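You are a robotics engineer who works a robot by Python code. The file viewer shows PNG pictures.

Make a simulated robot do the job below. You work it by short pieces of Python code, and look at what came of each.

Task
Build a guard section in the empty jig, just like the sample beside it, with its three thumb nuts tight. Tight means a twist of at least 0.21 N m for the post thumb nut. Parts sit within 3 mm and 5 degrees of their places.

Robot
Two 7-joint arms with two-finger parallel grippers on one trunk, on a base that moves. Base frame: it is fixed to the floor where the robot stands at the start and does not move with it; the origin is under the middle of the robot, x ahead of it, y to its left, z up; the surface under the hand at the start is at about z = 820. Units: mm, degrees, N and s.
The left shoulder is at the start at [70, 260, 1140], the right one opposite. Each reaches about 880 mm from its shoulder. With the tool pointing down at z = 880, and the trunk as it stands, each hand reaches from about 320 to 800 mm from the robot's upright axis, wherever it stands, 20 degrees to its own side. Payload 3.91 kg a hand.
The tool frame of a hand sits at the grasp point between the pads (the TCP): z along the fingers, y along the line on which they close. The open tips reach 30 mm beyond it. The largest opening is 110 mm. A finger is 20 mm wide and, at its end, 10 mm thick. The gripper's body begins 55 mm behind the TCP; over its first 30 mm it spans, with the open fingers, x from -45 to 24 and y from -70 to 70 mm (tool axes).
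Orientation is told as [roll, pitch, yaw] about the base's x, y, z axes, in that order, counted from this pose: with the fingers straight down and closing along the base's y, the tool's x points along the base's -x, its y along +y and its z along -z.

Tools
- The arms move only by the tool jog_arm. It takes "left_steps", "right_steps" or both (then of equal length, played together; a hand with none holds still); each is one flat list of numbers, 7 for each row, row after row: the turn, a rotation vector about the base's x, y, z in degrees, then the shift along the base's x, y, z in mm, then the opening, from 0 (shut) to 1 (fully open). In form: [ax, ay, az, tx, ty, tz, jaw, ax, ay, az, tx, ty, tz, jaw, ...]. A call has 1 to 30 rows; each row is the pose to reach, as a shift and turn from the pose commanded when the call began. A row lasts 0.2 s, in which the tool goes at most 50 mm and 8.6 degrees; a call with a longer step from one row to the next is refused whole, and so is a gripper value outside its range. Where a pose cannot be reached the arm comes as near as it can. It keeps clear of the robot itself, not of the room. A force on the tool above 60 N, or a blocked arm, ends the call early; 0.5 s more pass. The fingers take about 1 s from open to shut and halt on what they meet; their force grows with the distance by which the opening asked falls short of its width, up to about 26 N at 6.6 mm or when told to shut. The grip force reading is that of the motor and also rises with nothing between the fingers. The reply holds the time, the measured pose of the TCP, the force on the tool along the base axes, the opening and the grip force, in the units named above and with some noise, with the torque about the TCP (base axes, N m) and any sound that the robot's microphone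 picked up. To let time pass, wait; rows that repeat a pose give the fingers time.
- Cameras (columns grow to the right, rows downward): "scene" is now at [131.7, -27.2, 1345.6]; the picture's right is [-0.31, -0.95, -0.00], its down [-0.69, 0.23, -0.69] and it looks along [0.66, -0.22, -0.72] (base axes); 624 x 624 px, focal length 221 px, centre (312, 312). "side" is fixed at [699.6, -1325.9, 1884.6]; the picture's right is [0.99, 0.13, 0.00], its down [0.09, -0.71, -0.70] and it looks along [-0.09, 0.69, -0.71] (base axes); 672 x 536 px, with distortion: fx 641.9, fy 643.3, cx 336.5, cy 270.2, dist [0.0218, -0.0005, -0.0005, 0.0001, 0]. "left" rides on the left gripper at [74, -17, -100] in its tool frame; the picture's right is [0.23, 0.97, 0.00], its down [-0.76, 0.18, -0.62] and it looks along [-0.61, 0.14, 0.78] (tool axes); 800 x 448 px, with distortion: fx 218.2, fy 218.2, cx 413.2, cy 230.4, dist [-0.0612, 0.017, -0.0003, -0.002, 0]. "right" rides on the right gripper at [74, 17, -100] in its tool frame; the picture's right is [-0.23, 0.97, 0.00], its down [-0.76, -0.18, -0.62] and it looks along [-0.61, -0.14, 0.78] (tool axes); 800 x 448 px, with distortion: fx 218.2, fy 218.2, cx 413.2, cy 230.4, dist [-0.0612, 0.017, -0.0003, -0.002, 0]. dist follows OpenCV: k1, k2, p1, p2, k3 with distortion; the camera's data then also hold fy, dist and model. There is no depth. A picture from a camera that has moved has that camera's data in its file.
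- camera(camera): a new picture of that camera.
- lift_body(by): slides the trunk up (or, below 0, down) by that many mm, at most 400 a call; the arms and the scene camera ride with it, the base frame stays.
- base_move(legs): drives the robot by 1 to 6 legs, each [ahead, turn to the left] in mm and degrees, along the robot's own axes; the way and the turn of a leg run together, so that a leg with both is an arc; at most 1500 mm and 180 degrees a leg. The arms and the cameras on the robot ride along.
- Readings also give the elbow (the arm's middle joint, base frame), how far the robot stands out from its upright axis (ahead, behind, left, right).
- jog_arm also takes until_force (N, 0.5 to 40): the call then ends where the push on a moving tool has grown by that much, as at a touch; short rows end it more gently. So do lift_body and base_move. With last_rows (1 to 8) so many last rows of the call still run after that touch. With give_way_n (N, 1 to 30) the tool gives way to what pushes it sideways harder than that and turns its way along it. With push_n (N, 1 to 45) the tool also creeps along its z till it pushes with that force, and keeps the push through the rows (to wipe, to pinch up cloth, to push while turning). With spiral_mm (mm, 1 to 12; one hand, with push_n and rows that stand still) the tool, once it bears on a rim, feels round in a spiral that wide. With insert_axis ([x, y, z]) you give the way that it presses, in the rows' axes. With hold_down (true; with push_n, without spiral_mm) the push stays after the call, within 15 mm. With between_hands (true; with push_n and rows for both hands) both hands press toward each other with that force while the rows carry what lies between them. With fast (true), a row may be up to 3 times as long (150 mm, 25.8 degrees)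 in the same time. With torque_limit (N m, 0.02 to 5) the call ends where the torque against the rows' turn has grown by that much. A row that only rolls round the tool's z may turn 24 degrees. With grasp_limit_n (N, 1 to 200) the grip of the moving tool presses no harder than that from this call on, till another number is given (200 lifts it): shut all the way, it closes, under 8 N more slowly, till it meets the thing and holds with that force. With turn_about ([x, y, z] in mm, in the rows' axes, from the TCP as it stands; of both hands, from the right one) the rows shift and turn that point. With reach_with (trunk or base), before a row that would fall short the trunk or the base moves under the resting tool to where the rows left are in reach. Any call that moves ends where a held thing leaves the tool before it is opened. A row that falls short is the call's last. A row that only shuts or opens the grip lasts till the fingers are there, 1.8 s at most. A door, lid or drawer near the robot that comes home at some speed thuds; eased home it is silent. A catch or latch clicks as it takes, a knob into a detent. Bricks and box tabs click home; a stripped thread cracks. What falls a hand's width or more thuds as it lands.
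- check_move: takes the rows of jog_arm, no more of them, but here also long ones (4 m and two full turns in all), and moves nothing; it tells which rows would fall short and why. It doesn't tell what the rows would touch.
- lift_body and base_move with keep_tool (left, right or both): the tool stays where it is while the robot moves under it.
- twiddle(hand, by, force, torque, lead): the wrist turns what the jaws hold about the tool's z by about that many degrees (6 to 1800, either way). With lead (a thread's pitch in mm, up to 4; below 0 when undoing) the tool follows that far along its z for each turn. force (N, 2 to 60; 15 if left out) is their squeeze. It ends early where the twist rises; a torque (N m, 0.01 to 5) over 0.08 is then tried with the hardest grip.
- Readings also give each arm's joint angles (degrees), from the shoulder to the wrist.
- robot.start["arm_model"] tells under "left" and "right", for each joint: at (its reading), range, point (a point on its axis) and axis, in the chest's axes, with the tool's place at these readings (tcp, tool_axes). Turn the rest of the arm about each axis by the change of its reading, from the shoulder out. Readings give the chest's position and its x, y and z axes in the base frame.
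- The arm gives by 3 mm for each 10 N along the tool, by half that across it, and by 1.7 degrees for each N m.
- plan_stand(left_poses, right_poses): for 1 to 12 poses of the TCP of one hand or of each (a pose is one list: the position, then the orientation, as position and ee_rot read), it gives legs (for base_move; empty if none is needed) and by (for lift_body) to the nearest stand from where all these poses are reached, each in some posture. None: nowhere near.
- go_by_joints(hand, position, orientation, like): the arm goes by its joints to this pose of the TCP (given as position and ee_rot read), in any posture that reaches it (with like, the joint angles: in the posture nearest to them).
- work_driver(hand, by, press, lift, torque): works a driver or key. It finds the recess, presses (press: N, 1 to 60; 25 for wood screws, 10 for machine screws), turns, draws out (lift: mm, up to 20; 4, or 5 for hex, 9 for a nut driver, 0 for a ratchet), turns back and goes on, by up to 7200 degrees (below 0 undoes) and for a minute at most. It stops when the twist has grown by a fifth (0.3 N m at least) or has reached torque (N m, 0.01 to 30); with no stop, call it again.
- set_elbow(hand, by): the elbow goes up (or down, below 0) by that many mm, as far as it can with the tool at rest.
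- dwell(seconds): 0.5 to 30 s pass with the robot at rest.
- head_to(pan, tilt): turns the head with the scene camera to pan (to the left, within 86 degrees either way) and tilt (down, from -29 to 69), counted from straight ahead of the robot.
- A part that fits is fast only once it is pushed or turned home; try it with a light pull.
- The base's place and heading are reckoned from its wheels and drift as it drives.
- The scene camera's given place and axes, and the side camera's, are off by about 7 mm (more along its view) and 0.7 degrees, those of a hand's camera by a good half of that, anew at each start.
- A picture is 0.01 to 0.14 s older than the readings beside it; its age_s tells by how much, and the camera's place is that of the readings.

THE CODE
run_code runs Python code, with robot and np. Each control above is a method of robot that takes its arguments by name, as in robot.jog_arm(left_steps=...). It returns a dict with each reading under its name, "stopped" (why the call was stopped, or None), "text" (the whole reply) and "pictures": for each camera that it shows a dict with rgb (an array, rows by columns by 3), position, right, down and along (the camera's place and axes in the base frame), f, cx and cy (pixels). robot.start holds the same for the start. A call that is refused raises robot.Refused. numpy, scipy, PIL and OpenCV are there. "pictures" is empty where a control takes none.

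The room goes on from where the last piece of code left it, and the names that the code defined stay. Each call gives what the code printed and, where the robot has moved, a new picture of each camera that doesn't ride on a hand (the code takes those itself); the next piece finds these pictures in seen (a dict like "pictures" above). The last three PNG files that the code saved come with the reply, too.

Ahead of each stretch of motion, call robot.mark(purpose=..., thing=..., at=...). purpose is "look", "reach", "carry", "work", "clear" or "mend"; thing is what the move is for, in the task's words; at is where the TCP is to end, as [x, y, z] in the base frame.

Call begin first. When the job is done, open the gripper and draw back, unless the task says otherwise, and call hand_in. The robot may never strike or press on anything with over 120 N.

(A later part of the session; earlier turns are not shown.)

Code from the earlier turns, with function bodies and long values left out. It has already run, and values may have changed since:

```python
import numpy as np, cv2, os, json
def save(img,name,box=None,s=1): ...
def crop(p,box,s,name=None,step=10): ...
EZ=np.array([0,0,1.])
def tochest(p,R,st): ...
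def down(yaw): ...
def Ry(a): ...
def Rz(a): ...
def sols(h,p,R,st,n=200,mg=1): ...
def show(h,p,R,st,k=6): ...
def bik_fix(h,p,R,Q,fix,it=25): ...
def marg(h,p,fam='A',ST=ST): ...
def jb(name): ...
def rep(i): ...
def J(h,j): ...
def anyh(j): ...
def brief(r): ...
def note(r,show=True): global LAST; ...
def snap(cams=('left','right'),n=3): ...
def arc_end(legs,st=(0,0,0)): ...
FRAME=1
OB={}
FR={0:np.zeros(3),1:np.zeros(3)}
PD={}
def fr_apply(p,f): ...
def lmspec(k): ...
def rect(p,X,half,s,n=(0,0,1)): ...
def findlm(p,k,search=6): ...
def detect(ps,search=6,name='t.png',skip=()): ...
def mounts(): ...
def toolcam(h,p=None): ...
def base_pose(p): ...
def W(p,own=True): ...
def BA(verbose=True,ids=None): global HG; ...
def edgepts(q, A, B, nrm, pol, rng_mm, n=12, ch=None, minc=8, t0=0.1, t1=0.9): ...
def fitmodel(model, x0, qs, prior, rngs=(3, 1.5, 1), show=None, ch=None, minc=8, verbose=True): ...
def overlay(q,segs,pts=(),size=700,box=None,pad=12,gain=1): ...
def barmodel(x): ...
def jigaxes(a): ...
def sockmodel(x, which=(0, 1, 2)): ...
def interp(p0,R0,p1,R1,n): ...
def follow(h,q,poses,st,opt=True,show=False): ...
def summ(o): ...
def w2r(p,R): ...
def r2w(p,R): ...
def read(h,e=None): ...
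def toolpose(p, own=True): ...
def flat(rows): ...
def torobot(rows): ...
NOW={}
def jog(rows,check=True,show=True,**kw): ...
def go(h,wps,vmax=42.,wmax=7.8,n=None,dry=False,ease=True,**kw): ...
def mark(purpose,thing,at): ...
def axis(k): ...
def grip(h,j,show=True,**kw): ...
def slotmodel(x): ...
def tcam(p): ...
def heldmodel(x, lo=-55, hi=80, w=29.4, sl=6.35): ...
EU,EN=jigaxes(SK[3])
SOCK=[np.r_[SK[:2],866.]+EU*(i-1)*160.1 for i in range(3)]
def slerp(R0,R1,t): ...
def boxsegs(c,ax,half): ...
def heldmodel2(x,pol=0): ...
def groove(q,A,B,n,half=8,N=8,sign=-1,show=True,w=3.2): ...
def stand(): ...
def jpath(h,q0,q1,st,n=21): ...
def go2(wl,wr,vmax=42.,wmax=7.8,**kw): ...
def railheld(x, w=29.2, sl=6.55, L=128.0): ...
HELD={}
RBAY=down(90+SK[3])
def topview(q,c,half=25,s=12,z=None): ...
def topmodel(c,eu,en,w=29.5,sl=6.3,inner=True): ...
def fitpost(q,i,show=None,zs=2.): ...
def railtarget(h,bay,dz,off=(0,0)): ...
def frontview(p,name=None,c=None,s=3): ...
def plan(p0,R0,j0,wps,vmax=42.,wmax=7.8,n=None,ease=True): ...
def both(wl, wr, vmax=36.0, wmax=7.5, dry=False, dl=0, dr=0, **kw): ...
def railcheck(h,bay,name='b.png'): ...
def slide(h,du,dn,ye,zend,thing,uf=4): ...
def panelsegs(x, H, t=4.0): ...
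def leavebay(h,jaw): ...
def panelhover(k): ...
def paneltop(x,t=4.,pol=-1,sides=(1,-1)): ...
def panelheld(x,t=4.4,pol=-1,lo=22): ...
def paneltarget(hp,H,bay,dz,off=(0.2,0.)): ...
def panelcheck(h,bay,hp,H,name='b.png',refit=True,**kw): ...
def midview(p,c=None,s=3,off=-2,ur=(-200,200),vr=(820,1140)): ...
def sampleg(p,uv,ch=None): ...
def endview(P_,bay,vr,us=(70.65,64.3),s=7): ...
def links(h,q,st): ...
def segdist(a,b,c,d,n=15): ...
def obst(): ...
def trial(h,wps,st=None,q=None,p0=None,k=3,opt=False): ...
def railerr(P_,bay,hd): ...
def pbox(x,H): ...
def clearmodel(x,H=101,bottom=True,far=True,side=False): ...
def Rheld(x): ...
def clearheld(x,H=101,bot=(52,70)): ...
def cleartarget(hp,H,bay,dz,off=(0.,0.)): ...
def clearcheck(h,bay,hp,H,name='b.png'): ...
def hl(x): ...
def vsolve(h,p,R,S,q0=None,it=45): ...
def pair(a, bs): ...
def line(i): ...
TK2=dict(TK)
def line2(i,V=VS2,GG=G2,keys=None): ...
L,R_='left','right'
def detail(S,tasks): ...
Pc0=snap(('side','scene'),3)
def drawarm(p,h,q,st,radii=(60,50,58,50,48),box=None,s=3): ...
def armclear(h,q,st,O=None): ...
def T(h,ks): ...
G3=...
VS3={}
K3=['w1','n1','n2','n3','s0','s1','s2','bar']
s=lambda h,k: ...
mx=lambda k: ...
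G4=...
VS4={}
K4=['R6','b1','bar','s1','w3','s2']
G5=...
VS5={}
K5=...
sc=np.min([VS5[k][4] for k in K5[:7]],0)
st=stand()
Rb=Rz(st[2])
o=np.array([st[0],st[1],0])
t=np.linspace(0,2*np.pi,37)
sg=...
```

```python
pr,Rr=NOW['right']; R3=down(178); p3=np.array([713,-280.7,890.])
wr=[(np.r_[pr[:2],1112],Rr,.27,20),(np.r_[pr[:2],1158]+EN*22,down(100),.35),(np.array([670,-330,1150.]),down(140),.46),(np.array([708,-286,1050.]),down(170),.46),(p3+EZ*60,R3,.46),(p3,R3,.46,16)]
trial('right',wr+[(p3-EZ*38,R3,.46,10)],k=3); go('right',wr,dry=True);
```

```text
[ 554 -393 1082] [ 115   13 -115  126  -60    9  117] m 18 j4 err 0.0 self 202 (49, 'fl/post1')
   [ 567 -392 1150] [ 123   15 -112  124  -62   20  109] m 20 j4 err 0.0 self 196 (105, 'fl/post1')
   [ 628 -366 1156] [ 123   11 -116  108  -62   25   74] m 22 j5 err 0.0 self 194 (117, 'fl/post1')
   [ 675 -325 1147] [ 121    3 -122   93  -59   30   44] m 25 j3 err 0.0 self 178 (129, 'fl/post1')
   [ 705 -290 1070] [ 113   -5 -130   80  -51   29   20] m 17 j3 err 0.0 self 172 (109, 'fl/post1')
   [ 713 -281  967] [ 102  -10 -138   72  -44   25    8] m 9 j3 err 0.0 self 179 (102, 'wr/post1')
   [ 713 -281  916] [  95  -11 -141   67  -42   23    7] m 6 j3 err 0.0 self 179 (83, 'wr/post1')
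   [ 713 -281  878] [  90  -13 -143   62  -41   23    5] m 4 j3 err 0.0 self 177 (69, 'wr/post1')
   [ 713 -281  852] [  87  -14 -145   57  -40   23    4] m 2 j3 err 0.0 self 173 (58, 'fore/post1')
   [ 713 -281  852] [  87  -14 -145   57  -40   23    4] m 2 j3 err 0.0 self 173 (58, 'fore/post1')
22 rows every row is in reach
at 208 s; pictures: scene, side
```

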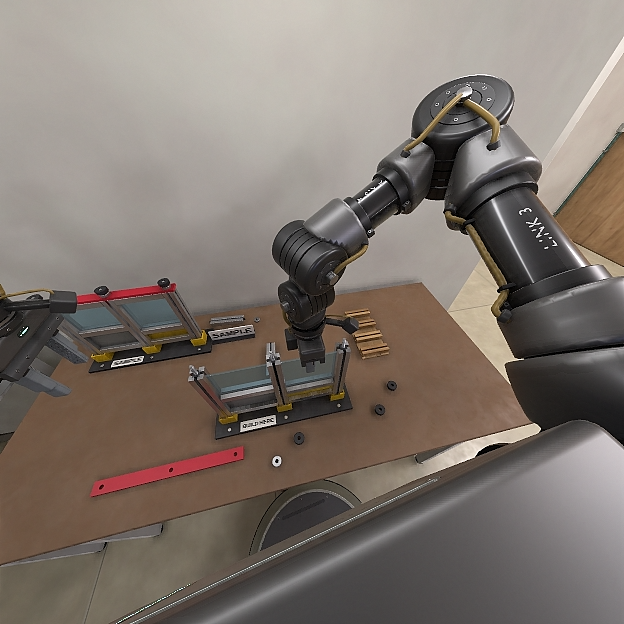

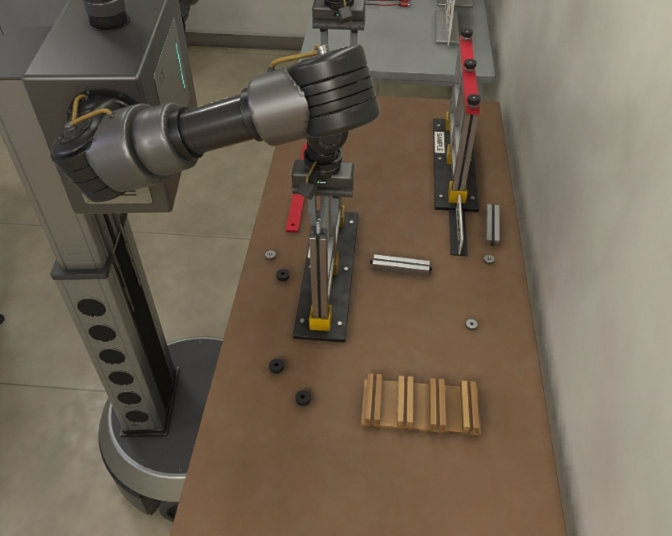

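```python
mark('reach','top rail (right bay)',p3)
r=go('right',wr)
print(armclear('right',r['right_joint angles'],stand()))
Pc1=snap(('right',),4)['right']
detect([Pc1],search=5,name=None); BA(0); print(list(OB[Pc1['id']]),PD.get(Pc1['id']),toolpose(Pc1)[0])
x3=fitmodel(slotmodel,[713,-280.7,837.8,-2,128,29.5,6.5],[W(Pc1)],(3,3,.01,2,2,1,1),show='a.png')
save(Pc1['rgb'],'b.png')
NOW['right']=toolpose(Pc1)
trial('right',[(np.r_[x3[:2],852],down(180+x3[3]),.46,10)],k=5);
```

```text
t=212.8 stop=None
 L p=[530.9, 23.9, 1190.6] e=[0.0, 0.0, 92.7] F=[-0.6, -0.4, -0.6] T=[-0.04, 0.01, -0.01] w=50.4 g=0.0 q=[132, 43, -119, 123, -75, 25, -110]
 R p=[715.9, -275.4, 890.5] e=[0.2, -0.1, 178.2] F=[0.0, -1.4, -0.1] T=[0.0, 0.04, 0.02] w=49.3 g=0.0 q=[86, -8, -125, 58, -58, 14, -8]
 base [144.6, -343.8, 9.0] chest [142.0, -344.0, 1309.6]
 right joints allow a turn about the tool's z of: [200.0, -180.0]
 stops so far: 1, the hardest at 64 N
  right aim [ 713.  -280.7  890. ] read [ 714.08 -281.45  890.5 ] rot err [-0.2   0.11 -0.01]
(84, 'fore/post1')
['j3f', 'n2', 's3'] [-0.05 -0.   -0.05 -1.22  0.39  1.27] [ 712.97 -280.22  889.46]
fit [ 713.12 -279.43  837.8    -1.93  127.16   29.72    5.82] sd [0.09 0.04 0.01 0.07 0.18 0.1  0.11]
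   [ 713 -280  883] [  85   -9 -125   56  -58   14   -9] m 14 j2 err 0.0 self 181 (80, 'fore/post1')
   [ 713 -279  852] [  81  -10 -128   51  -56   15  -10] m 13 j2 err 0.0 self 175 (58, 'elbow/post2')
at 213 s; pictures: scene, side, a.png, b.png
```

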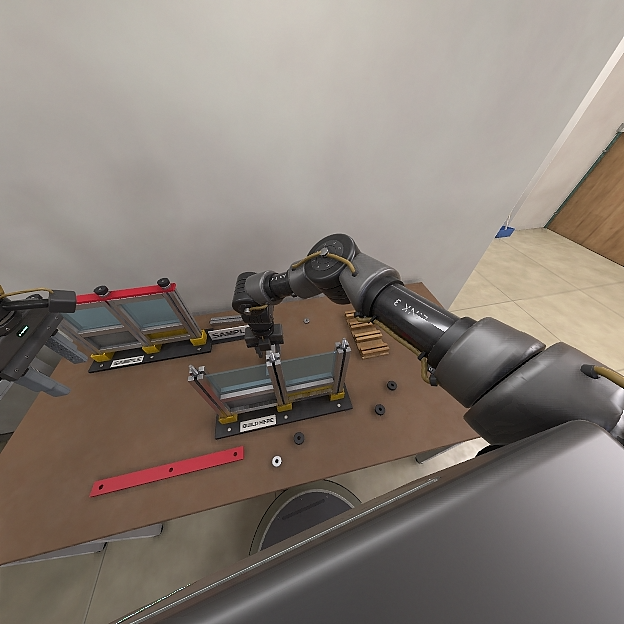

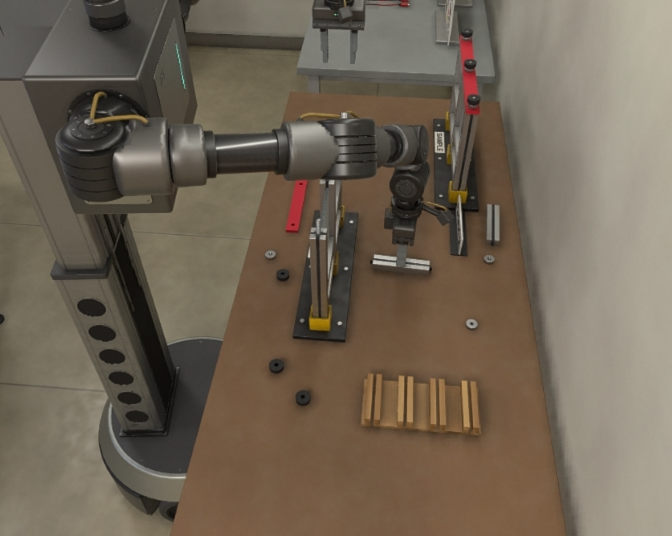

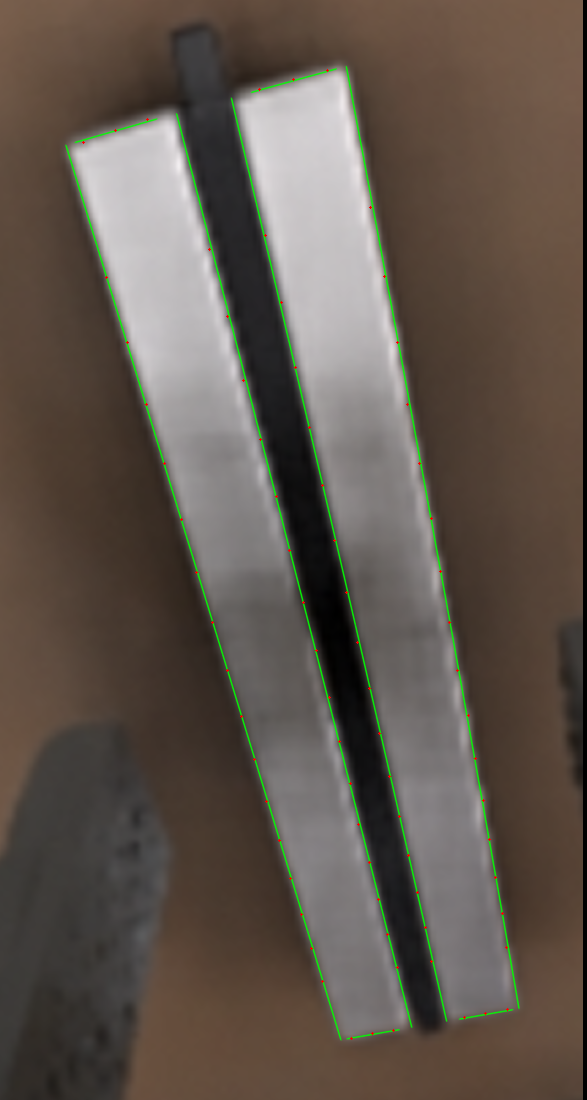

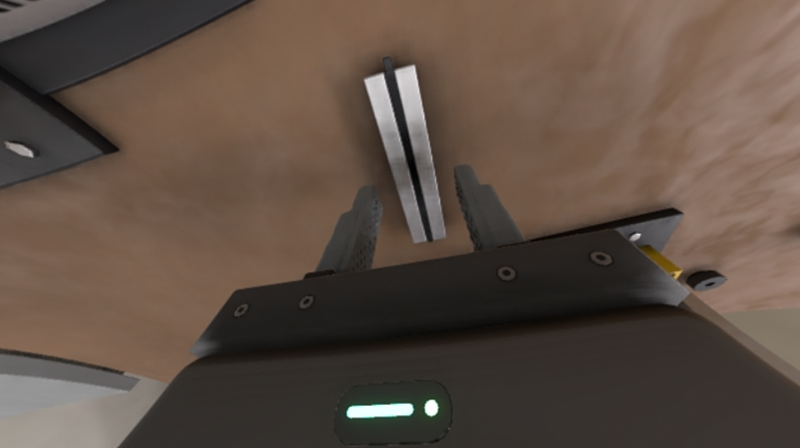

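```python
pg=np.r_[x3[:2],851.7]; mark('reach','top rail (right bay)',pg)
r=go('right',[(pg,down(180+x3[3]),.46)],vmax=10,until_force=5)
if not r['stopped']:
    r=grip('right',0)
    P_=snap(('right',),4)['right']
    HELD['right']=fitmodel(railheld,[64,0,14.3,0,0],[tcam(P_)],(3,1,1,1,.15),rngs=(2,1.5,1),show='a.png')
```

```text
t=214.9 stop=None
 L p=[530.7, 24.1, 1190.1] e=[0.1, 0.1, 92.6] F=[-0.3, 0.4, 0.6] T=[0.02, 0.01, 0.0] w=50.4 g=0.1 q=[131, 43, -119, 123, -74, 24, -110]
 R p=[714.3, -274.1, 852.5] e=[-0.2, -0.1, 178.4] F=[-0.3, -0.9, -0.7] T=[0.02, 0.01, 0.0] w=49.3 g=0.1 q=[80, -9, -124, 50, -58, 12, -14]
 base [144.6, -343.8, 9.0] chest [142.2, -343.1, 1314.8]
 right joints allow a turn about the tool's z of: [280.0, -170.0]
 stops so far: 1, the hardest at 64 N
  right aim [ 713.12 -279.43  851.7 ] read [ 712.45 -280.09  852.5 ] rot err [0.2  0.09 0.13]
t=215.6 stop=None
 L p=[530.7, 24.0, 1190.4] e=[0.0, 0.1, 92.7] F=[0.0, 0.2, -0.1] T=[0.02, 0.0, -0.04] w=50.4 g=0.0 q=[131, 43, -119, 123, -74, 24, -110]
 R p=[715.5, -274.9, 852.0] e=[-0.2, 0.0, 178.3] F=[1.4, -0.6, -0.3] T=[0.05, 0.09, 0.0] w=29.4 g=25.9 q=[80, -9, -124, 50, -58, 12, -14]
 base [144.6, -343.8, 9.0] chest [142.1, -343.1, 1314.8]
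 left_mean force: [0.04, -0.02, 0.07]
 right_mean force: [-0.06, -0.3, 0.3]
 right joints allow a turn about the tool's z of: [280.0, -170.0]
 stops so far: 1, the hardest at 64 N
  right aim [ 713.12 -279.43  851.7 ] read [ 713.65 -280.9   852.  ] rot err [ 0.2  -0.01  0.03]
fit [63.16 -0.14 13.13  0.27  0.01] sd [0.06 0.06 0.25 0.06 0.15]
at 216 s; pictures: scene, side, a.png
```

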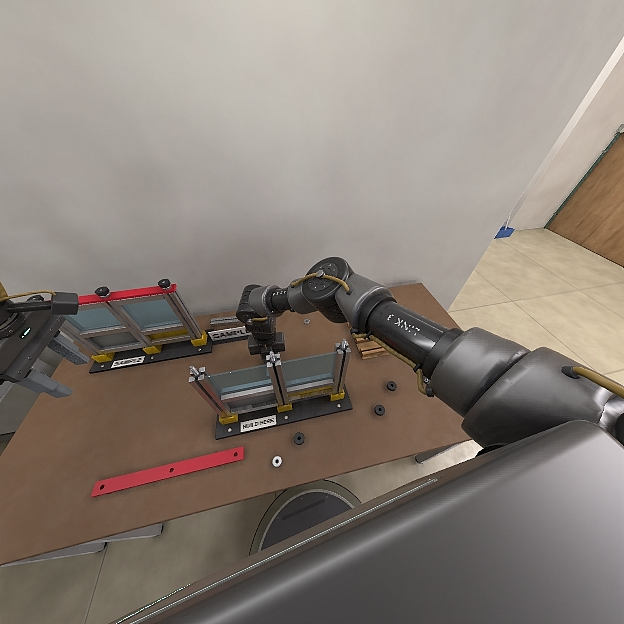

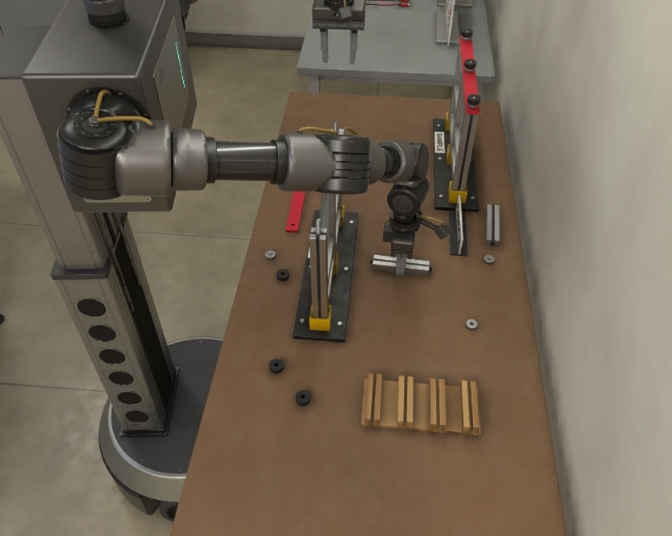

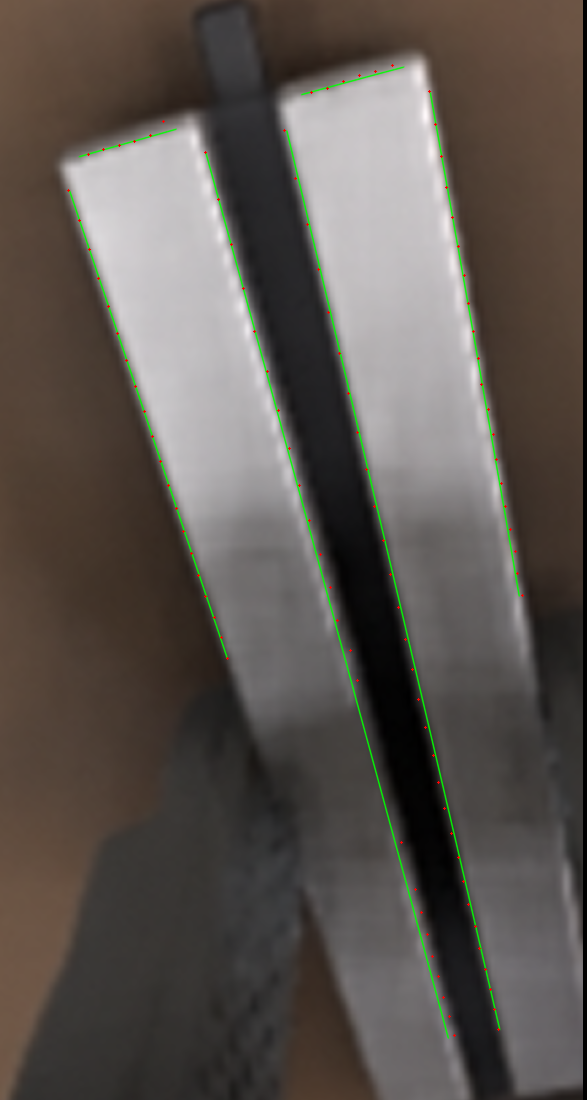

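```python
HELD['right']=h0=np.array([63.3,0.1,13.8,0,0]); pr,Rr=NOW['right']
a,Ra=railtarget('right',1,46,(0.3,0.4)); b,_=railtarget('right',1,5,(0.3,0.4))
wr=[(pr+EZ*25,Rr,0,20),(np.array([711,-284,960.]),down(172),0),(np.array([700,-310,1090.]),down(145),0),(np.array([660,-360,1165.]),down(115),0),(np.r_[a[0]+35,a[1]+2,a[2]+5],Ra,0),(a,Ra,0,22),(b,Ra,0,10)]
trial('right',wr,k=4,opt=True)
mark('carry','top rail (right bay)',b)
r=go('right',wr)
Pc2=snap(('right',),5)['right']
detect([Pc2],search=4,name=None); BA(0); print(list(OB[Pc2['id']]),PD.get(Pc2['id']))
du,dn,dc,ye=railerr(Pc2,1,h0); NOW['right']=toolpose(Pc2)
xp=fitpost(W(Pc2),2,'b.png',zs=.6)
save(overlay(tcam(Pc2),[(e[0],e[1]) for e in railheld(h0)],size=1100,box=(320,0,480,290)),'a.png')
```

```text
[ 713 -279  861] [  80   -9 -121   50  -61   10  -15] m 14 j2 err 0.0 self 175 (55, 'elbow/post2')
   [ 710 -287  989] [  96   -3 -119   70  -64   15    6] m 20 j5 err 0.0 self 192 (101, 'fl/post1')
   [ 694 -320 1114] [ 115    3 -120   87  -62   26   45] m 22 j5 err 0.0 self 185 (120, 'fl/post1')
   [ 645 -371 1167] [ 125   11 -120  105  -60   27   84] m 24 j5 err 0.0 self 192 (135, 'fl/post1')
   [ 559 -394 1168] [ 129   14 -116  126  -56   22  116] m 18 j4 err 0.0 self 186 (119, 'fl/post2')
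   [ 553 -395 1130] [ 124   13 -118  127  -55   16  117] m 17 j4 err 0.0 self 189 (87, 'fl/post2')
   [ 553 -395 1124] [ 123   13 -118  127  -56   15  117] m 17 j4 err 0.0 self 190 (82, 'fl/post2')
t=220.4 stop=None
 L p=[531.0, 23.9, 1190.4] e=[0.1, 0.0, 92.7] F=[-0.1, -0.2, -0.1] T=[0.03, 0.0, 0.04] w=50.4 g=0.1 q=[131, 43, -119, 123, -75, 25, -110]
 R p=[556.8, -390.3, 1124.8] e=[-0.2, -0.1, 92.7] F=[-0.4, 0.7, -1.5] T=[0.01, -0.01, 0.02] w=29.4 g=25.7 q=[116, 16, -106, 127, -68, 14, 117]
 base [144.6, -343.8, 9.0] chest [143.0, -343.5, 1311.3]
 right joints allow a turn about the tool's z of: [50.0, -290.0]
 stops so far: 1, the hardest at 64 N
  right aim [ 553.44 -394.64 1124.4 ] read [ 554.54 -395.73 1124.8 ] rot err [ 0.11 -0.2   0.25]
['j2n', 'j3n', 'n1', 'w1', 'w2', 'w3'] [-0.02  0.01  0.04  0.9   0.23 -0.77]
fit [   0.11   -0.66 1086.35    0.34] sd [0.07 0.06 0.4  0.18]
EU 0.97 EN near end 1.83 middle 1.56 yaw 0.24 clear 4.9
fit [   0.11   -0.66 1086.35    0.34] sd [0.07 0.06 0.4  0.18]
at 220 s; pictures: scene, side, b.png, a.png
```

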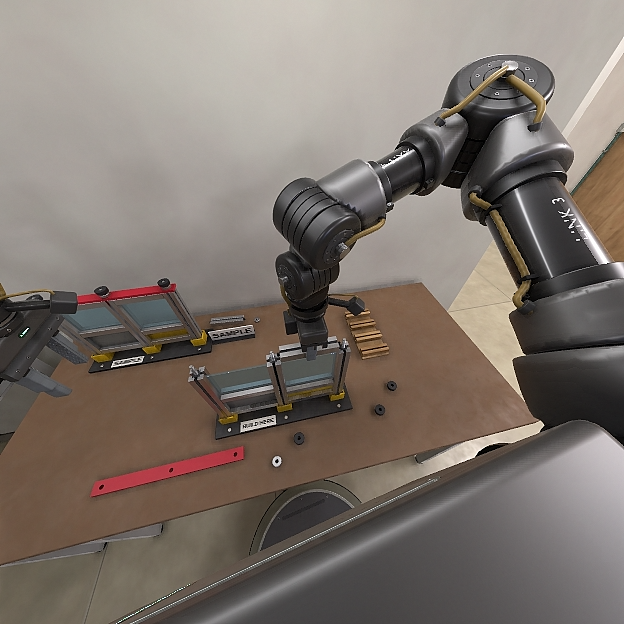

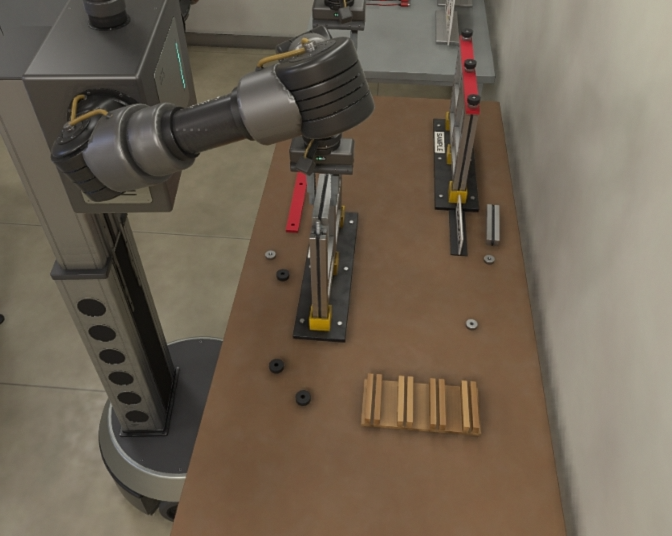

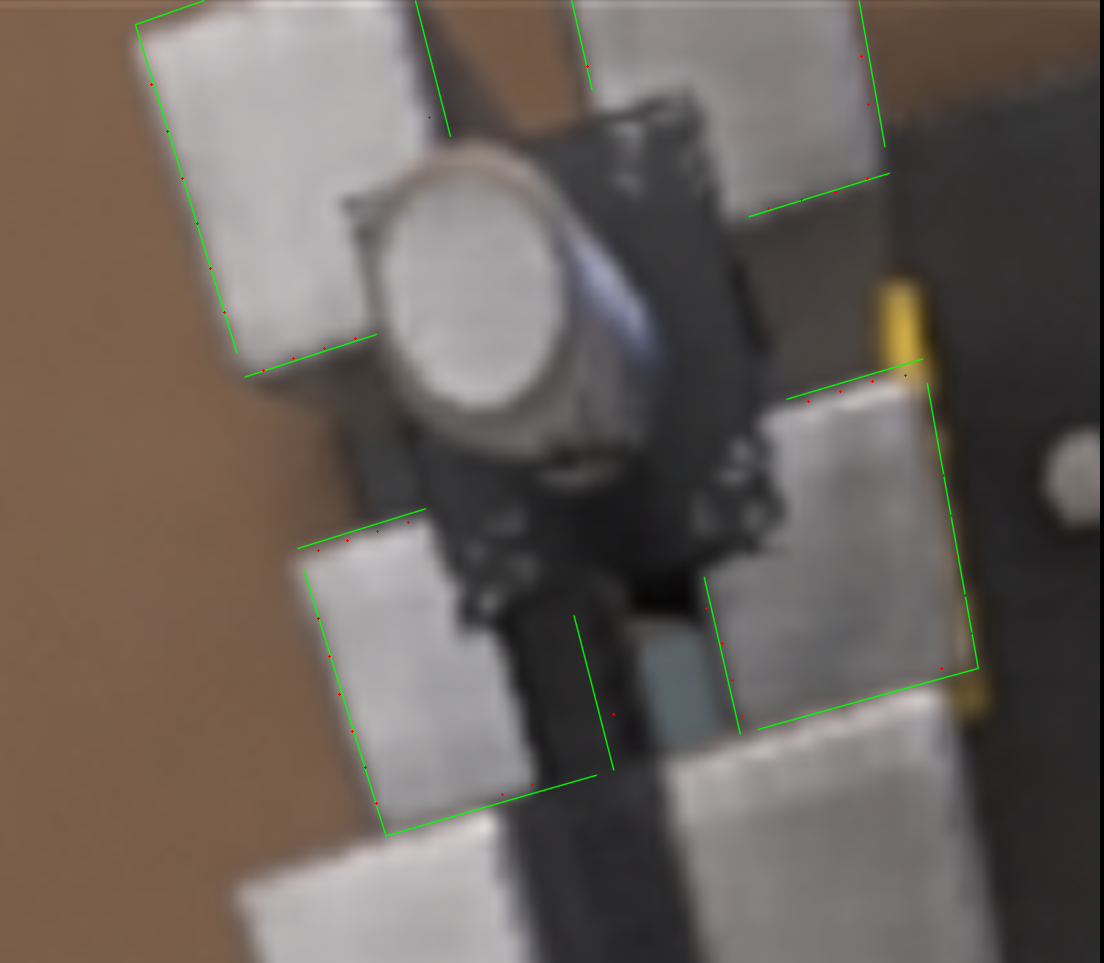

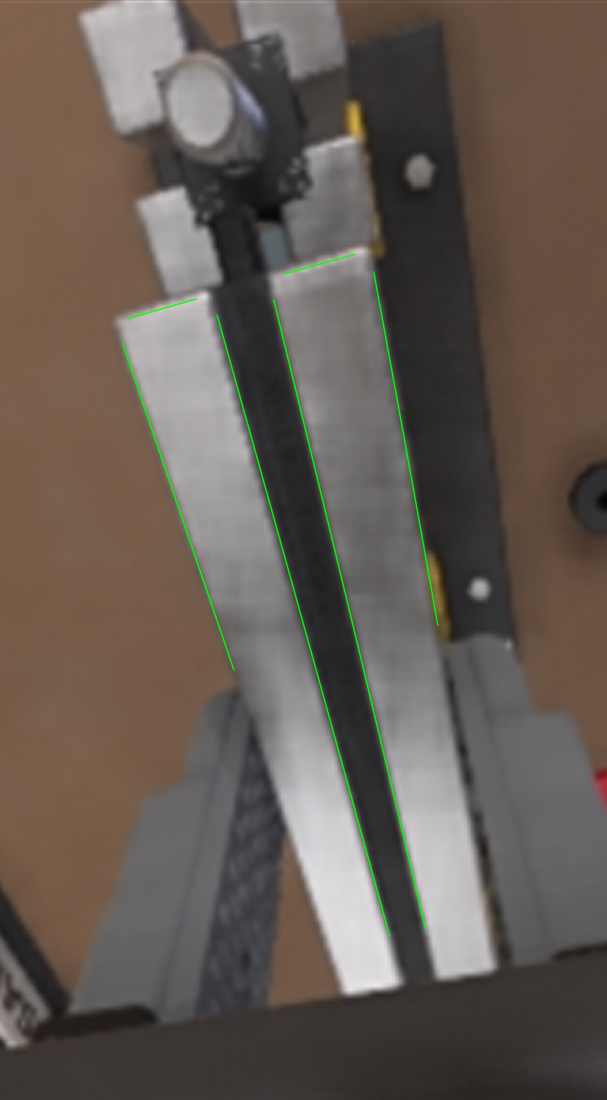

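```python
HELD['right']=h0=np.array([63.6,0.1,13.8,0,0])
p,R=NOW['right']; p1=p-EN*1.4-EU*1.1-EZ*2.5
r=go('right',[(p1,Rz(-.24)@R,0)],vmax=6,until_force=4,show=False)
Pc3=snap(('right',),5)['right']
detect([Pc3],search=4,name=None); BA(0); print(list(OB[Pc3['id']]),PD.get(Pc3['id']))
du,dn,dc,ye=railerr(Pc3,1,h0); NOW['right']=toolpose(Pc3)
xp=fitpost(W(Pc3),2,'b.png',zs=.6)
```

```text
['h3', 'j2n', 'j3n', 'n1', 'w1', 'w2', 'w3'] [-0.08 -0.01 -0.04  0.26  0.59 -0.39]
fit [   0.02   -0.35 1084.99    0.24] sd [0.04 0.1  0.44 0.16]
EU -0.47 EN near end -0.44 middle -0.19 yaw -0.22 clear 4.2
fit [   0.02   -0.35 1084.99    0.24] sd [0.04 0.1  0.44 0.16]
at 221 s; pictures: scene, side, b.png
```

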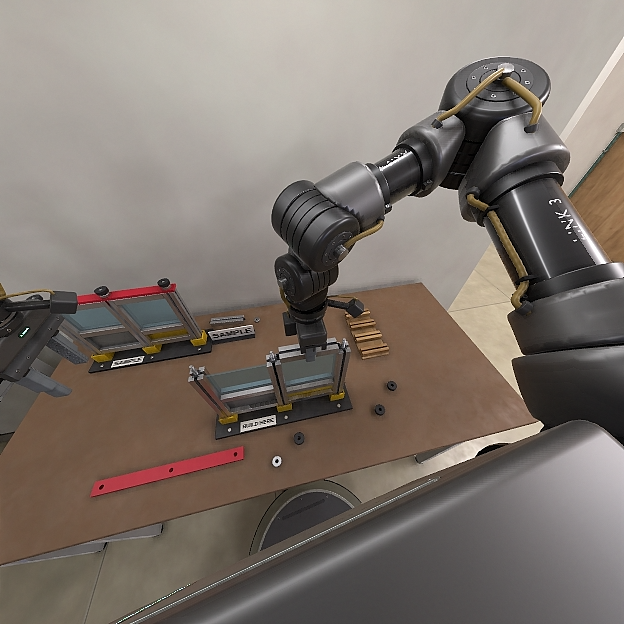

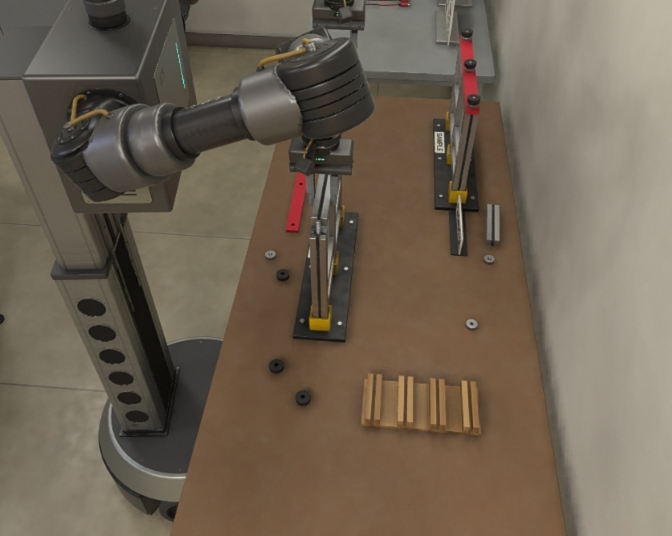

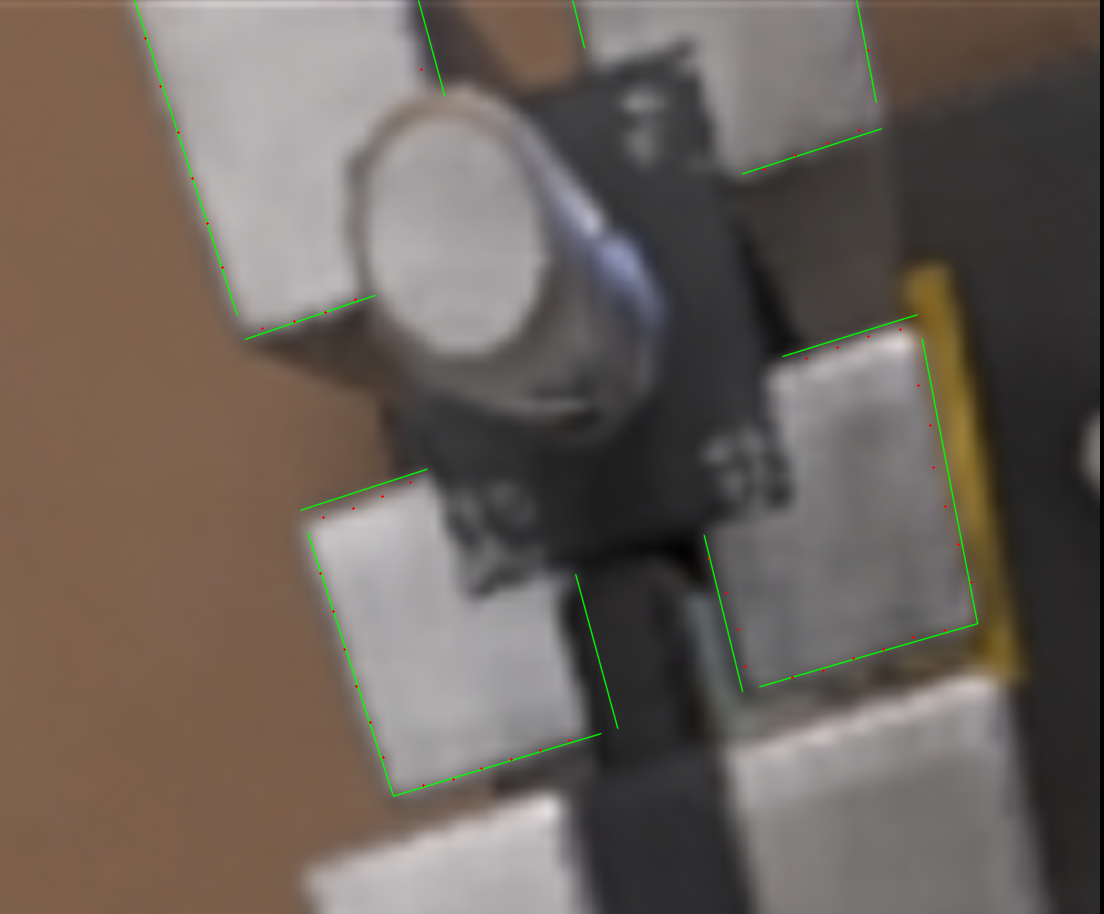

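```python
r=slide('right',-0.3,-0.2,0.,1095.5,'top rail (right bay)',uf=5)
Pc4=snap(('right','scene'),4)
detect([Pc4['right'],Pc4['scene']],search=4,name=None); BA(0); print(toolpose(Pc4['right'])[0])
save(midview(Pc4['scene'],off=-15,ur=(-30,200),vr=(1020,1140),s=5),'c.png')
save(crop(Pc4['right'],(290,0,500,200),5,step=0),'a.png')
```

```text
t=222.9 stop=stopped in row 6 (right hand): the force on the tool changed by as much as was asked; the commanded pose now lies on the row's line, as far along as the tool got
 L p=[531.1, 24.1, 1190.2] e=[0.1, 0.1, 92.7] F=[-0.5, 0.3, -0.4] T=[0.02, 0.04, 0.0] w=50.4 g=0.0 q=[131, 43, -119, 123, -75, 25, -110]
 R p=[555.1, -390.9, 1099.1] e=[-0.2, 0.0, 92.2] F=[0.6, 0.7, -1.1] T=[0.0, 0.02, 0.01] w=29.4 g=26.2 q=[113, 16, -108, 128, -68, 10, 117]
 base [144.6, -343.8, 9.0] chest [143.1, -343.2, 1311.3]
 right joints allow a turn about the tool's z of: [50.0, -290.0]
 stops so far: 1, the hardest at 64 N
 stopped in row 6 (right hand): the force on the tool changed by as much as was asked; the commanded pose now lies on the row's line, as far along as the tool got
  right aim [ 552.61 -393.93 1095.5 ] read [ 552.74 -396.26 1099.1 ] rot err [-0.05  0.03 -0.03]
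[ 552.56 -395.06 1099.06]
at 223 s; pictures: scene, side, c.png, a.png
```

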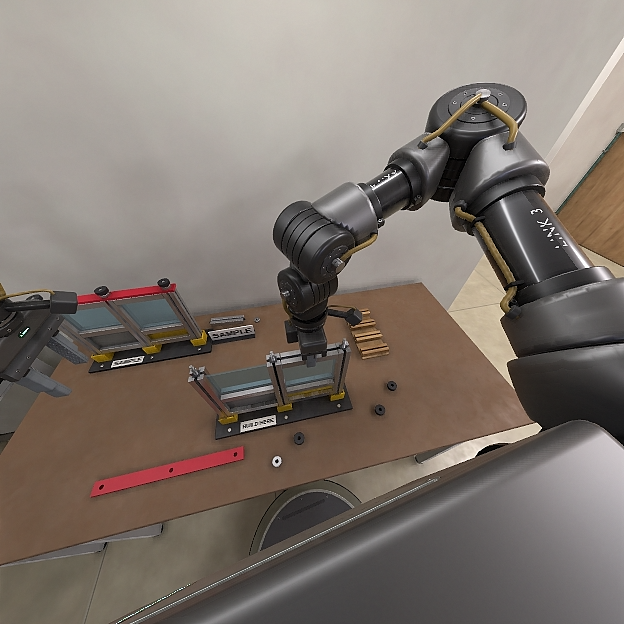

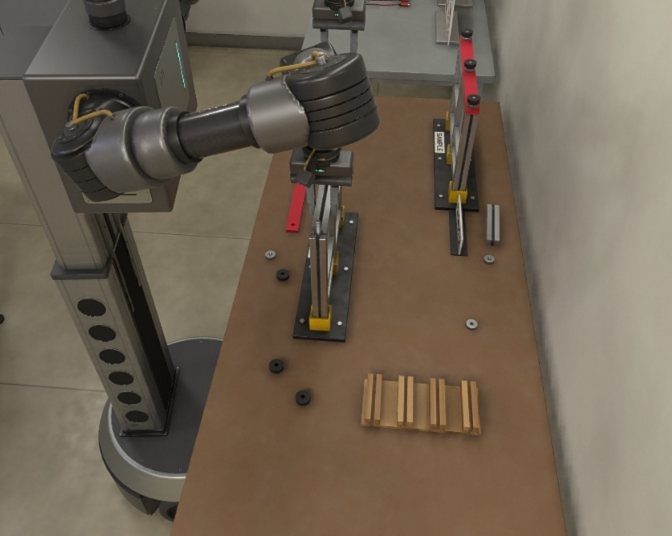

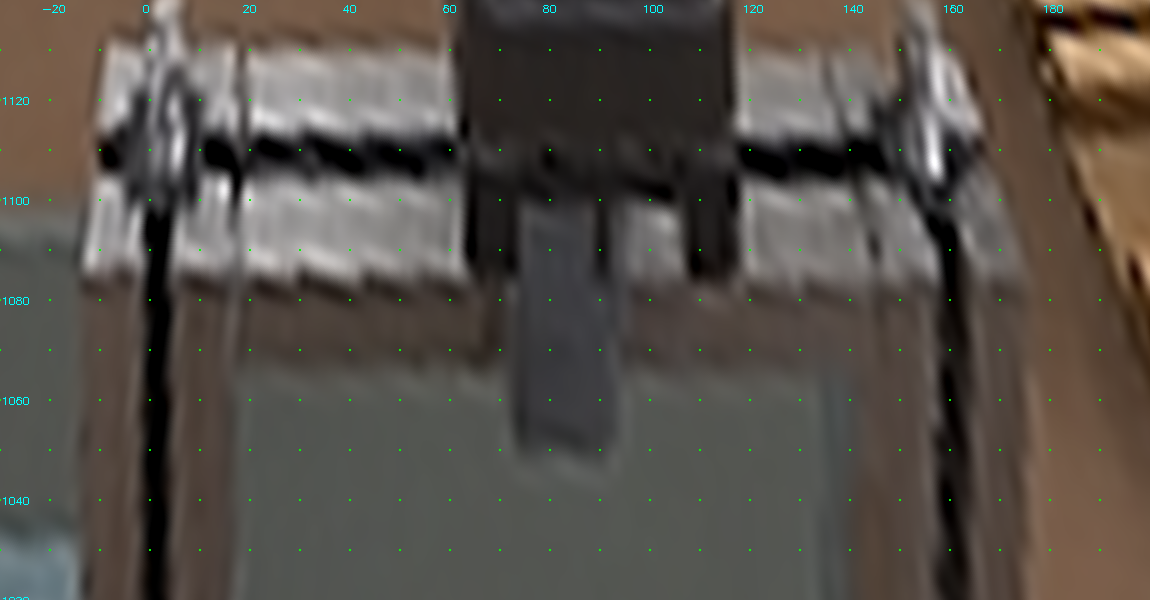

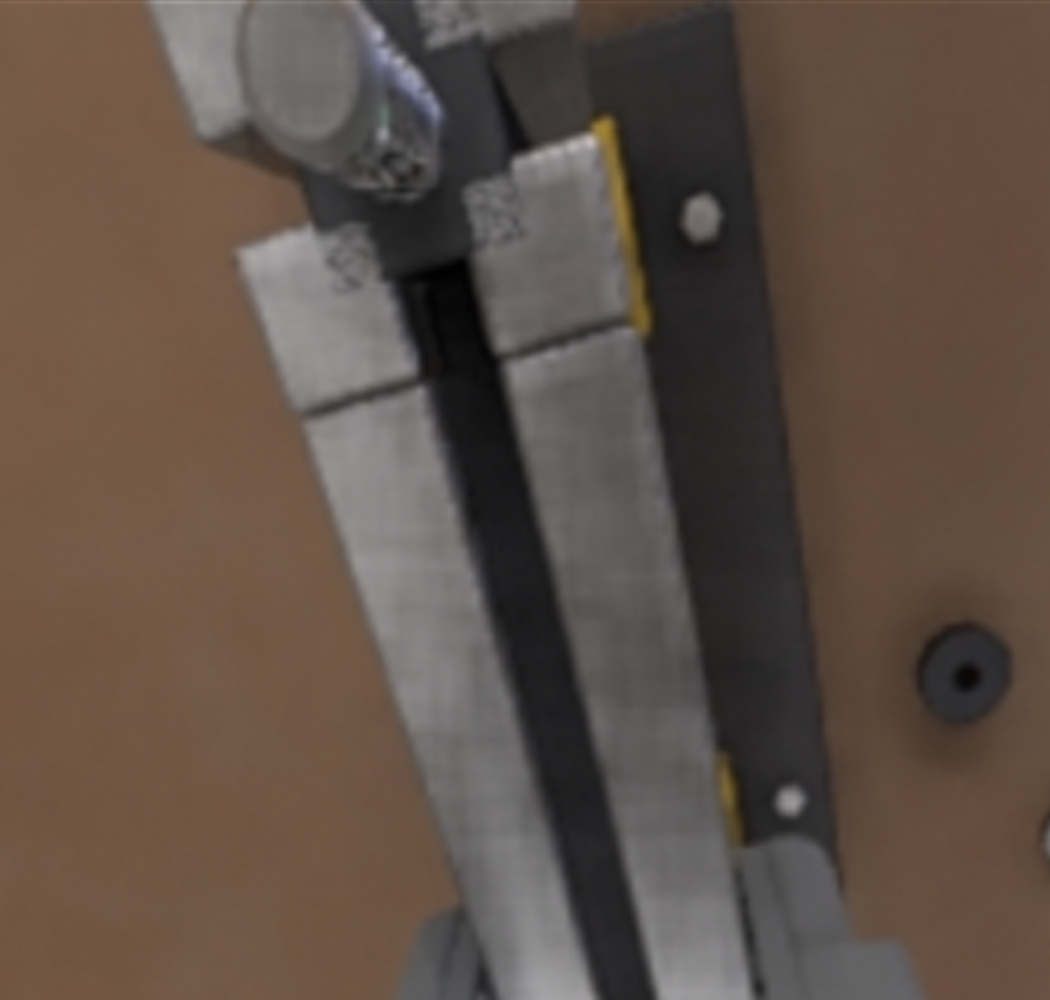

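```python
NOW['right']=toolpose(Pc4['right']); pr,Rr=NOW['right']
pe=np.array([675,-416,1195.])
mark('clear','top rail (right bay)',pe)
r=grip('right',.46,show=False)
wr=[(np.r_[pr[:2],1140],Rr,.46,20),(np.r_[pr[:2],1180]+EN*25,down(88),.46),(pe,down(62),.46)]
trial('right',wr,k=4)
r=go('right',wr)
print(stand())
```

```text
[ 553 -395 1108] [ 114   16 -107  127  -68   12  117] m 16 j5 err 0.0 self 192 (68, 'fl/post2')
   [ 595 -395 1186] [ 122   18 -105  117  -72   25  114] m 12 j5 err 0.0 self 209 (139, 'fl/post2')
   [ 675 -416 1195] [ 121   19 -110  100  -75   27  117] m 9 j5 err 0.0 self 212 (170, 'fl/post2')
   [ 675 -416 1195] [ 121   19 -110  100  -75   27  117] m 9 j5 err 0.0 self 212 (170, 'fl/post2')
t=225.9 stop=None
 L p=[530.6, 24.1, 1190.4] e=[0.0, 0.1, 92.7] F=[-0.3, 0.3, 0.2] T=[-0.02, 0.01, 0.01] w=50.4 g=0.0 q=[131, 43, -119, 123, -74, 24, -110]
 R p=[677.5, -410.6, 1195.5] e=[0.1, 0.1, 62.4] F=[-0.3, 0.0, -0.3] T=[-0.02, 0.01, 0.01] w=50.4 g=0.0 q=[124, 18, -115, 101, -70, 29, 118]
 base [144.6, -343.8, 9.0] chest [142.5, -343.3, 1311.7]
 right joints allow a turn about the tool's z of: [50.0, -300.0]
 stops so far: 1, the hardest at 64 N
  right aim [ 675. -416. 1195.] read [ 675.09 -416.39 1195.5 ] rot err [-0.04  0.14  0.19]
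(np.float64(140.33134627932202), np.float64(-347.1602947832499), np.float64(8.727358630476166), np.float64(1311.7))
at 226 s; pictures: scene, side
```

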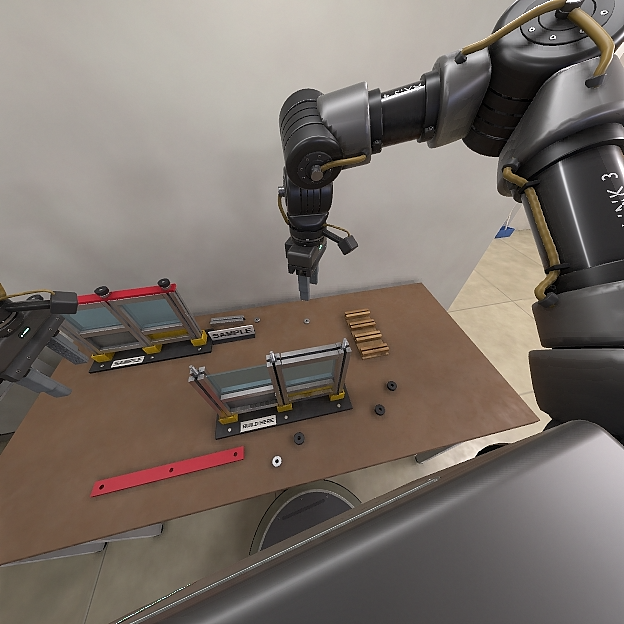

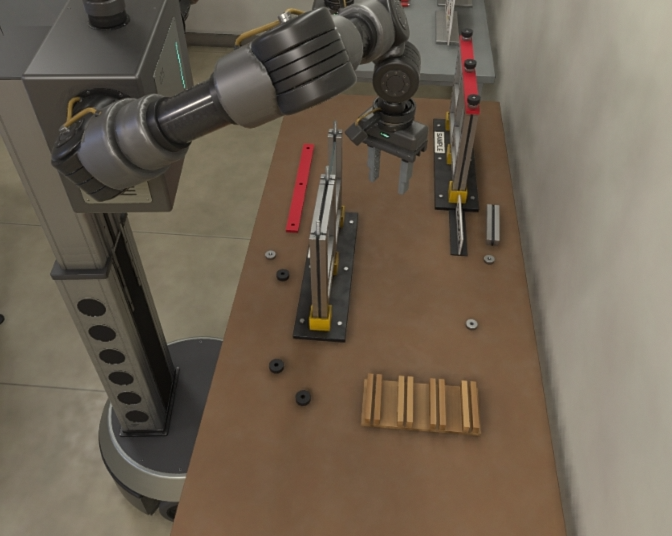

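```python
Pc5=snap(('left','right'),3); save(np.vstack([Pc5['left']['rgb'],Pc5['right']['rgb']]),'a.png')
B3=(275,-405,37,1242.); st=stand()
def ride(h,st0,st1):
    pc,Rc=tochest(*NOW[h],st0); Rb=Rz(st1[2]); return np.array([st1[0],st1[1],st1[3]])+Rb@pc,Rb@Rc
pR=ride('right',st,B3); pL=ride('left',st,B3); print(pR[0],pL[0])
p6=np.array([925.5,-143,890.]); R6=down(88)
q,pz=trial('right',[(np.array([900,-165,1040.]),R6,.46),(p6+EZ*50,R6,.46),(p6,R6,.46,16),(p6-EZ*38,R6,.46,10)],st=B3,p0=pR,opt=True)
print('carry'); tb=np.array([547.8,-264,1165.])
q,pz=trial('right',[(pz[0]+EZ*60,R6,0),(np.array([890,-185,1030.]),R6,0),(np.array([720,-245,1160.]),RBAY,0),(tb,RBAY,0),(tb-EZ*67,RBAY,0)],st=B3,p0=pz,q=q,opt=True)
print('left'); pb=np.array([434,-14,890.])
q,pz=trial('left',[(pb+EZ*60,RBAY,.46),(pb-EZ*40,RBAY,.46)],st=B3,p0=pL,opt=True)
q,pz=trial('left',[(pz[0]+EZ*200,RBAY,0),(np.array([470,-90,1165.]),RBAY,0),(np.r_[SOCK[1][:2],1165],RBAY,0),(np.r_[SOCK[1][:2],1117],RBAY,0)],st=B3,p0=pz,q=q,opt=True)
```

```text
[ 778.49 -212.37 1125.3 ] [ 444.27  102.93 1120.3 ]
   [ 797 -206 1120] [ 126   16 -122   98  -64   31  116] m 20 j5 err 0.0 self 203 (147, 'upper/post2')
   [ 890 -171 1056] [ 114   10 -129   71  -64   33   99] m 18 j3 err 0.0 self 204 (104, 'fl/samp2')
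   [ 924 -145  963] [ 100    4 -129   49  -65   32   88] m 18 j3 err 0.0 self 206 (84, 'wr/samp2')
   [ 926 -143  912] [  93    3 -128   42  -64   29   85] m 19 j3 err 0.0 self 205 (67, 'wr/samp2')
   [ 926 -143  877] [  88    1 -128   36  -64   28   82] m 19 j3 err 0.0 self 200 (56, 'wr/samp2')
   [ 926 -143  852] [  85   -1 -130   31  -62   30   80] m 17 j3 err 0.0 self 195 (50, 'wr/samp2')
   [ 926 -143  852] [  85   -1 -130   31  -62   30   80] m 17 j3 err 0.0 self 195 (50, 'wr/samp2')
carry
   [ 926 -143  872] [  87    0 -128   35  -64   28   81] m 19 j3 err 0.0 self 199 (54, 'wr/samp2')
   [ 910 -164  986] [ 104   10 -126   62  -66   27   93] m 18 j5 err 0.0 self 214 (97, 'fl/samp2')
   [ 852 -206 1081] [ 120   16 -126   88  -64   29  107] m 20 j5 err 0.0 self 210 (137, 'fl/samp2')
   [ 760 -236 1150] [ 133   18 -122  109  -61   33  122] m 23 j5 err 0.0 self 203 (159, 'upper/post2')
   [ 644 -255 1163] [ 138   15 -111  126  -56   33  147] m 18 j4 err 0.0 self 153 (132, 'fl/post1')
   [ 548 -264 1142] [ 139    6 -104  136  -48   28  169] m 3 j7 err 0.0 self 82 (84, 'fl/post1')
   [ 548 -264 1098] [ 138    1 -112  137  -41   19  170] m 2 j7 err 0.0 self 90 (44, 'fl/post1')
left
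   [ 443   87 1108] [ 134   41 -125  126  -68   23 -110] m 16 j5 err 0.0 self 250 (219, 'fl/post0')
   [ 436    5 1017] [ 121   31 -124  139  -60    5 -109] m 5 j4 err 0.0 self 185 (131, 'fl/post0')
   [434 -14 896] [  99   28 -126  134  -61  -15 -115] m 10 j4 err 0.0 self 176 (104, 'wr/post0')
   [434 -14 850] [  90   28 -125  128  -62  -20 -120] m 16 j4 err 0.0 self 190 (104, 'wr/post0')
   [434 -14 870] [  94   28 -124  131  -62  -18 -118] m 13 j4 err 0.0 self 185 (103, 'wr/post0')
   [434 -14 993] [ 116   28 -124  141  -60    0 -109] m 3 j4 err 0.0 self 167 (116, 'fl/post0')
   [ 443  -33 1111] [ 136   28 -119  141  -56   22 -106] m 3 j4 err 0.0 self 160 (128, 'fl/post0')
   [ 483 -124 1165] [ 141   15 -108  134  -52   32  -92] m 10 j4 err 0.0 self 109 (112, 'fl/post0')
   [ 524 -239 1165] [139  -2 -98 124 -51  34 -80] m 20 j4 err 0.0 self 74 (117, 'fl/post1')
   [ 550 -314 1131] [136 -15 -96 116 -52  31 -75] m 8 j2 err 0.0 self 54 (65, 'fl/post1')
   [ 550 -314 1117] [133 -16 -96 116 -53  28 -75] m 7 j2 err 0.0 self 56 (51, 'fl/post1')
at 226 s; pictures: a.png
```

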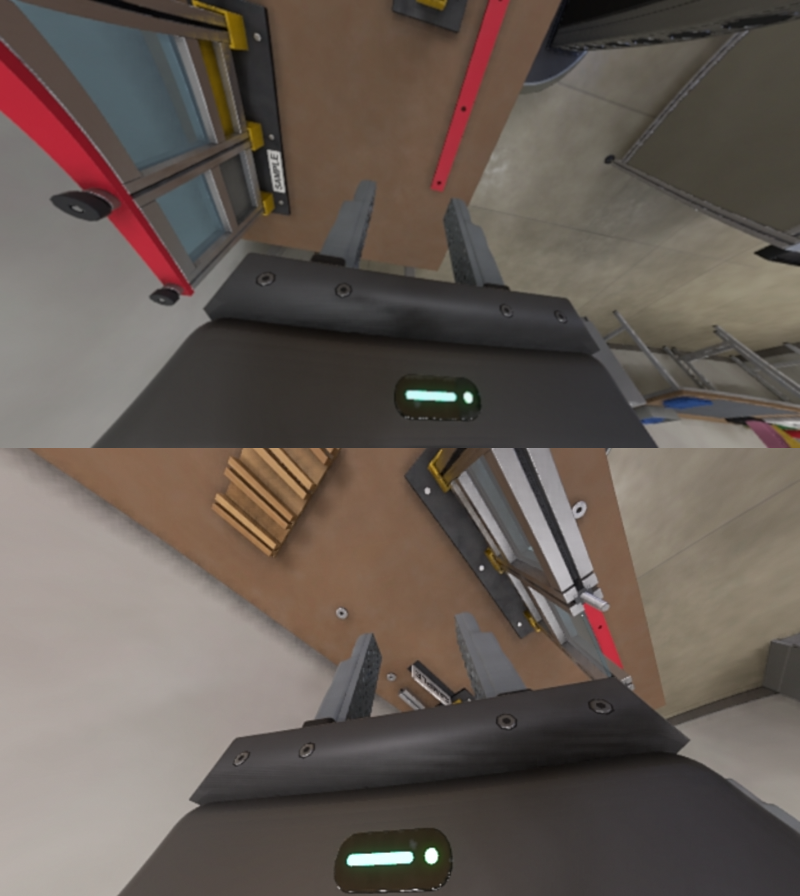

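```python
B3=(275,-415,39,1242.); st=stand(); d=np.array(B3[:2])-st[:2]; a=np.degrees(np.arctan2(d[1],d[0]))
legs=[[0,round(a-st[2],1)],[round(float(np.linalg.norm(d)),1),0],[0,round(B3[2]-a,1)]]; print(legs,ride('right',st,B3)[0],ride('left',st,B3)[0])
mark('reach','top rail (left bay)',p6)
r=robot.base_move(legs=legs)
FRAME+=1; FR[FRAME]=FR[FRAME-1].copy(); note(r); print(stand())
```

```text
[[0, np.float64(-35.5)], [150.8, 0], [0, np.float64(65.7)]] [ 771.46 -204.92 1125.3 ] [ 426.44   98.53 1120.3 ]
t=232.2 stop=None
 L p=[444.7, 94.7, 1190.9] e=[-0.1, 0.1, 121.2] F=[-0.6, 0.5, -1.4] T=[0.01, -0.01, 0.0] w=50.4 g=0.0 q=[131, 43, -119, 123, -75, 24, -110]
 R p=[780.5, -217.6, 1195.3] e=[0.2, 0.0, 90.9] F=[-1.1, 0.1, 0.0] T=[-0.02, 0.02, 0.01] w=50.4 g=0.0 q=[124, 18, -115, 101, -70, 29, 118]
 base [279.6, -411.0, 37.3] chest [279.3, -413.2, 1313.4]
 stops so far: 1, the hardest at 64 N
(np.float64(276.8784741840712), np.float64(-417.5529922806755), np.float64(37.15838418790096), np.float64(1313.4))
at 232 s; pictures: scene, side
```

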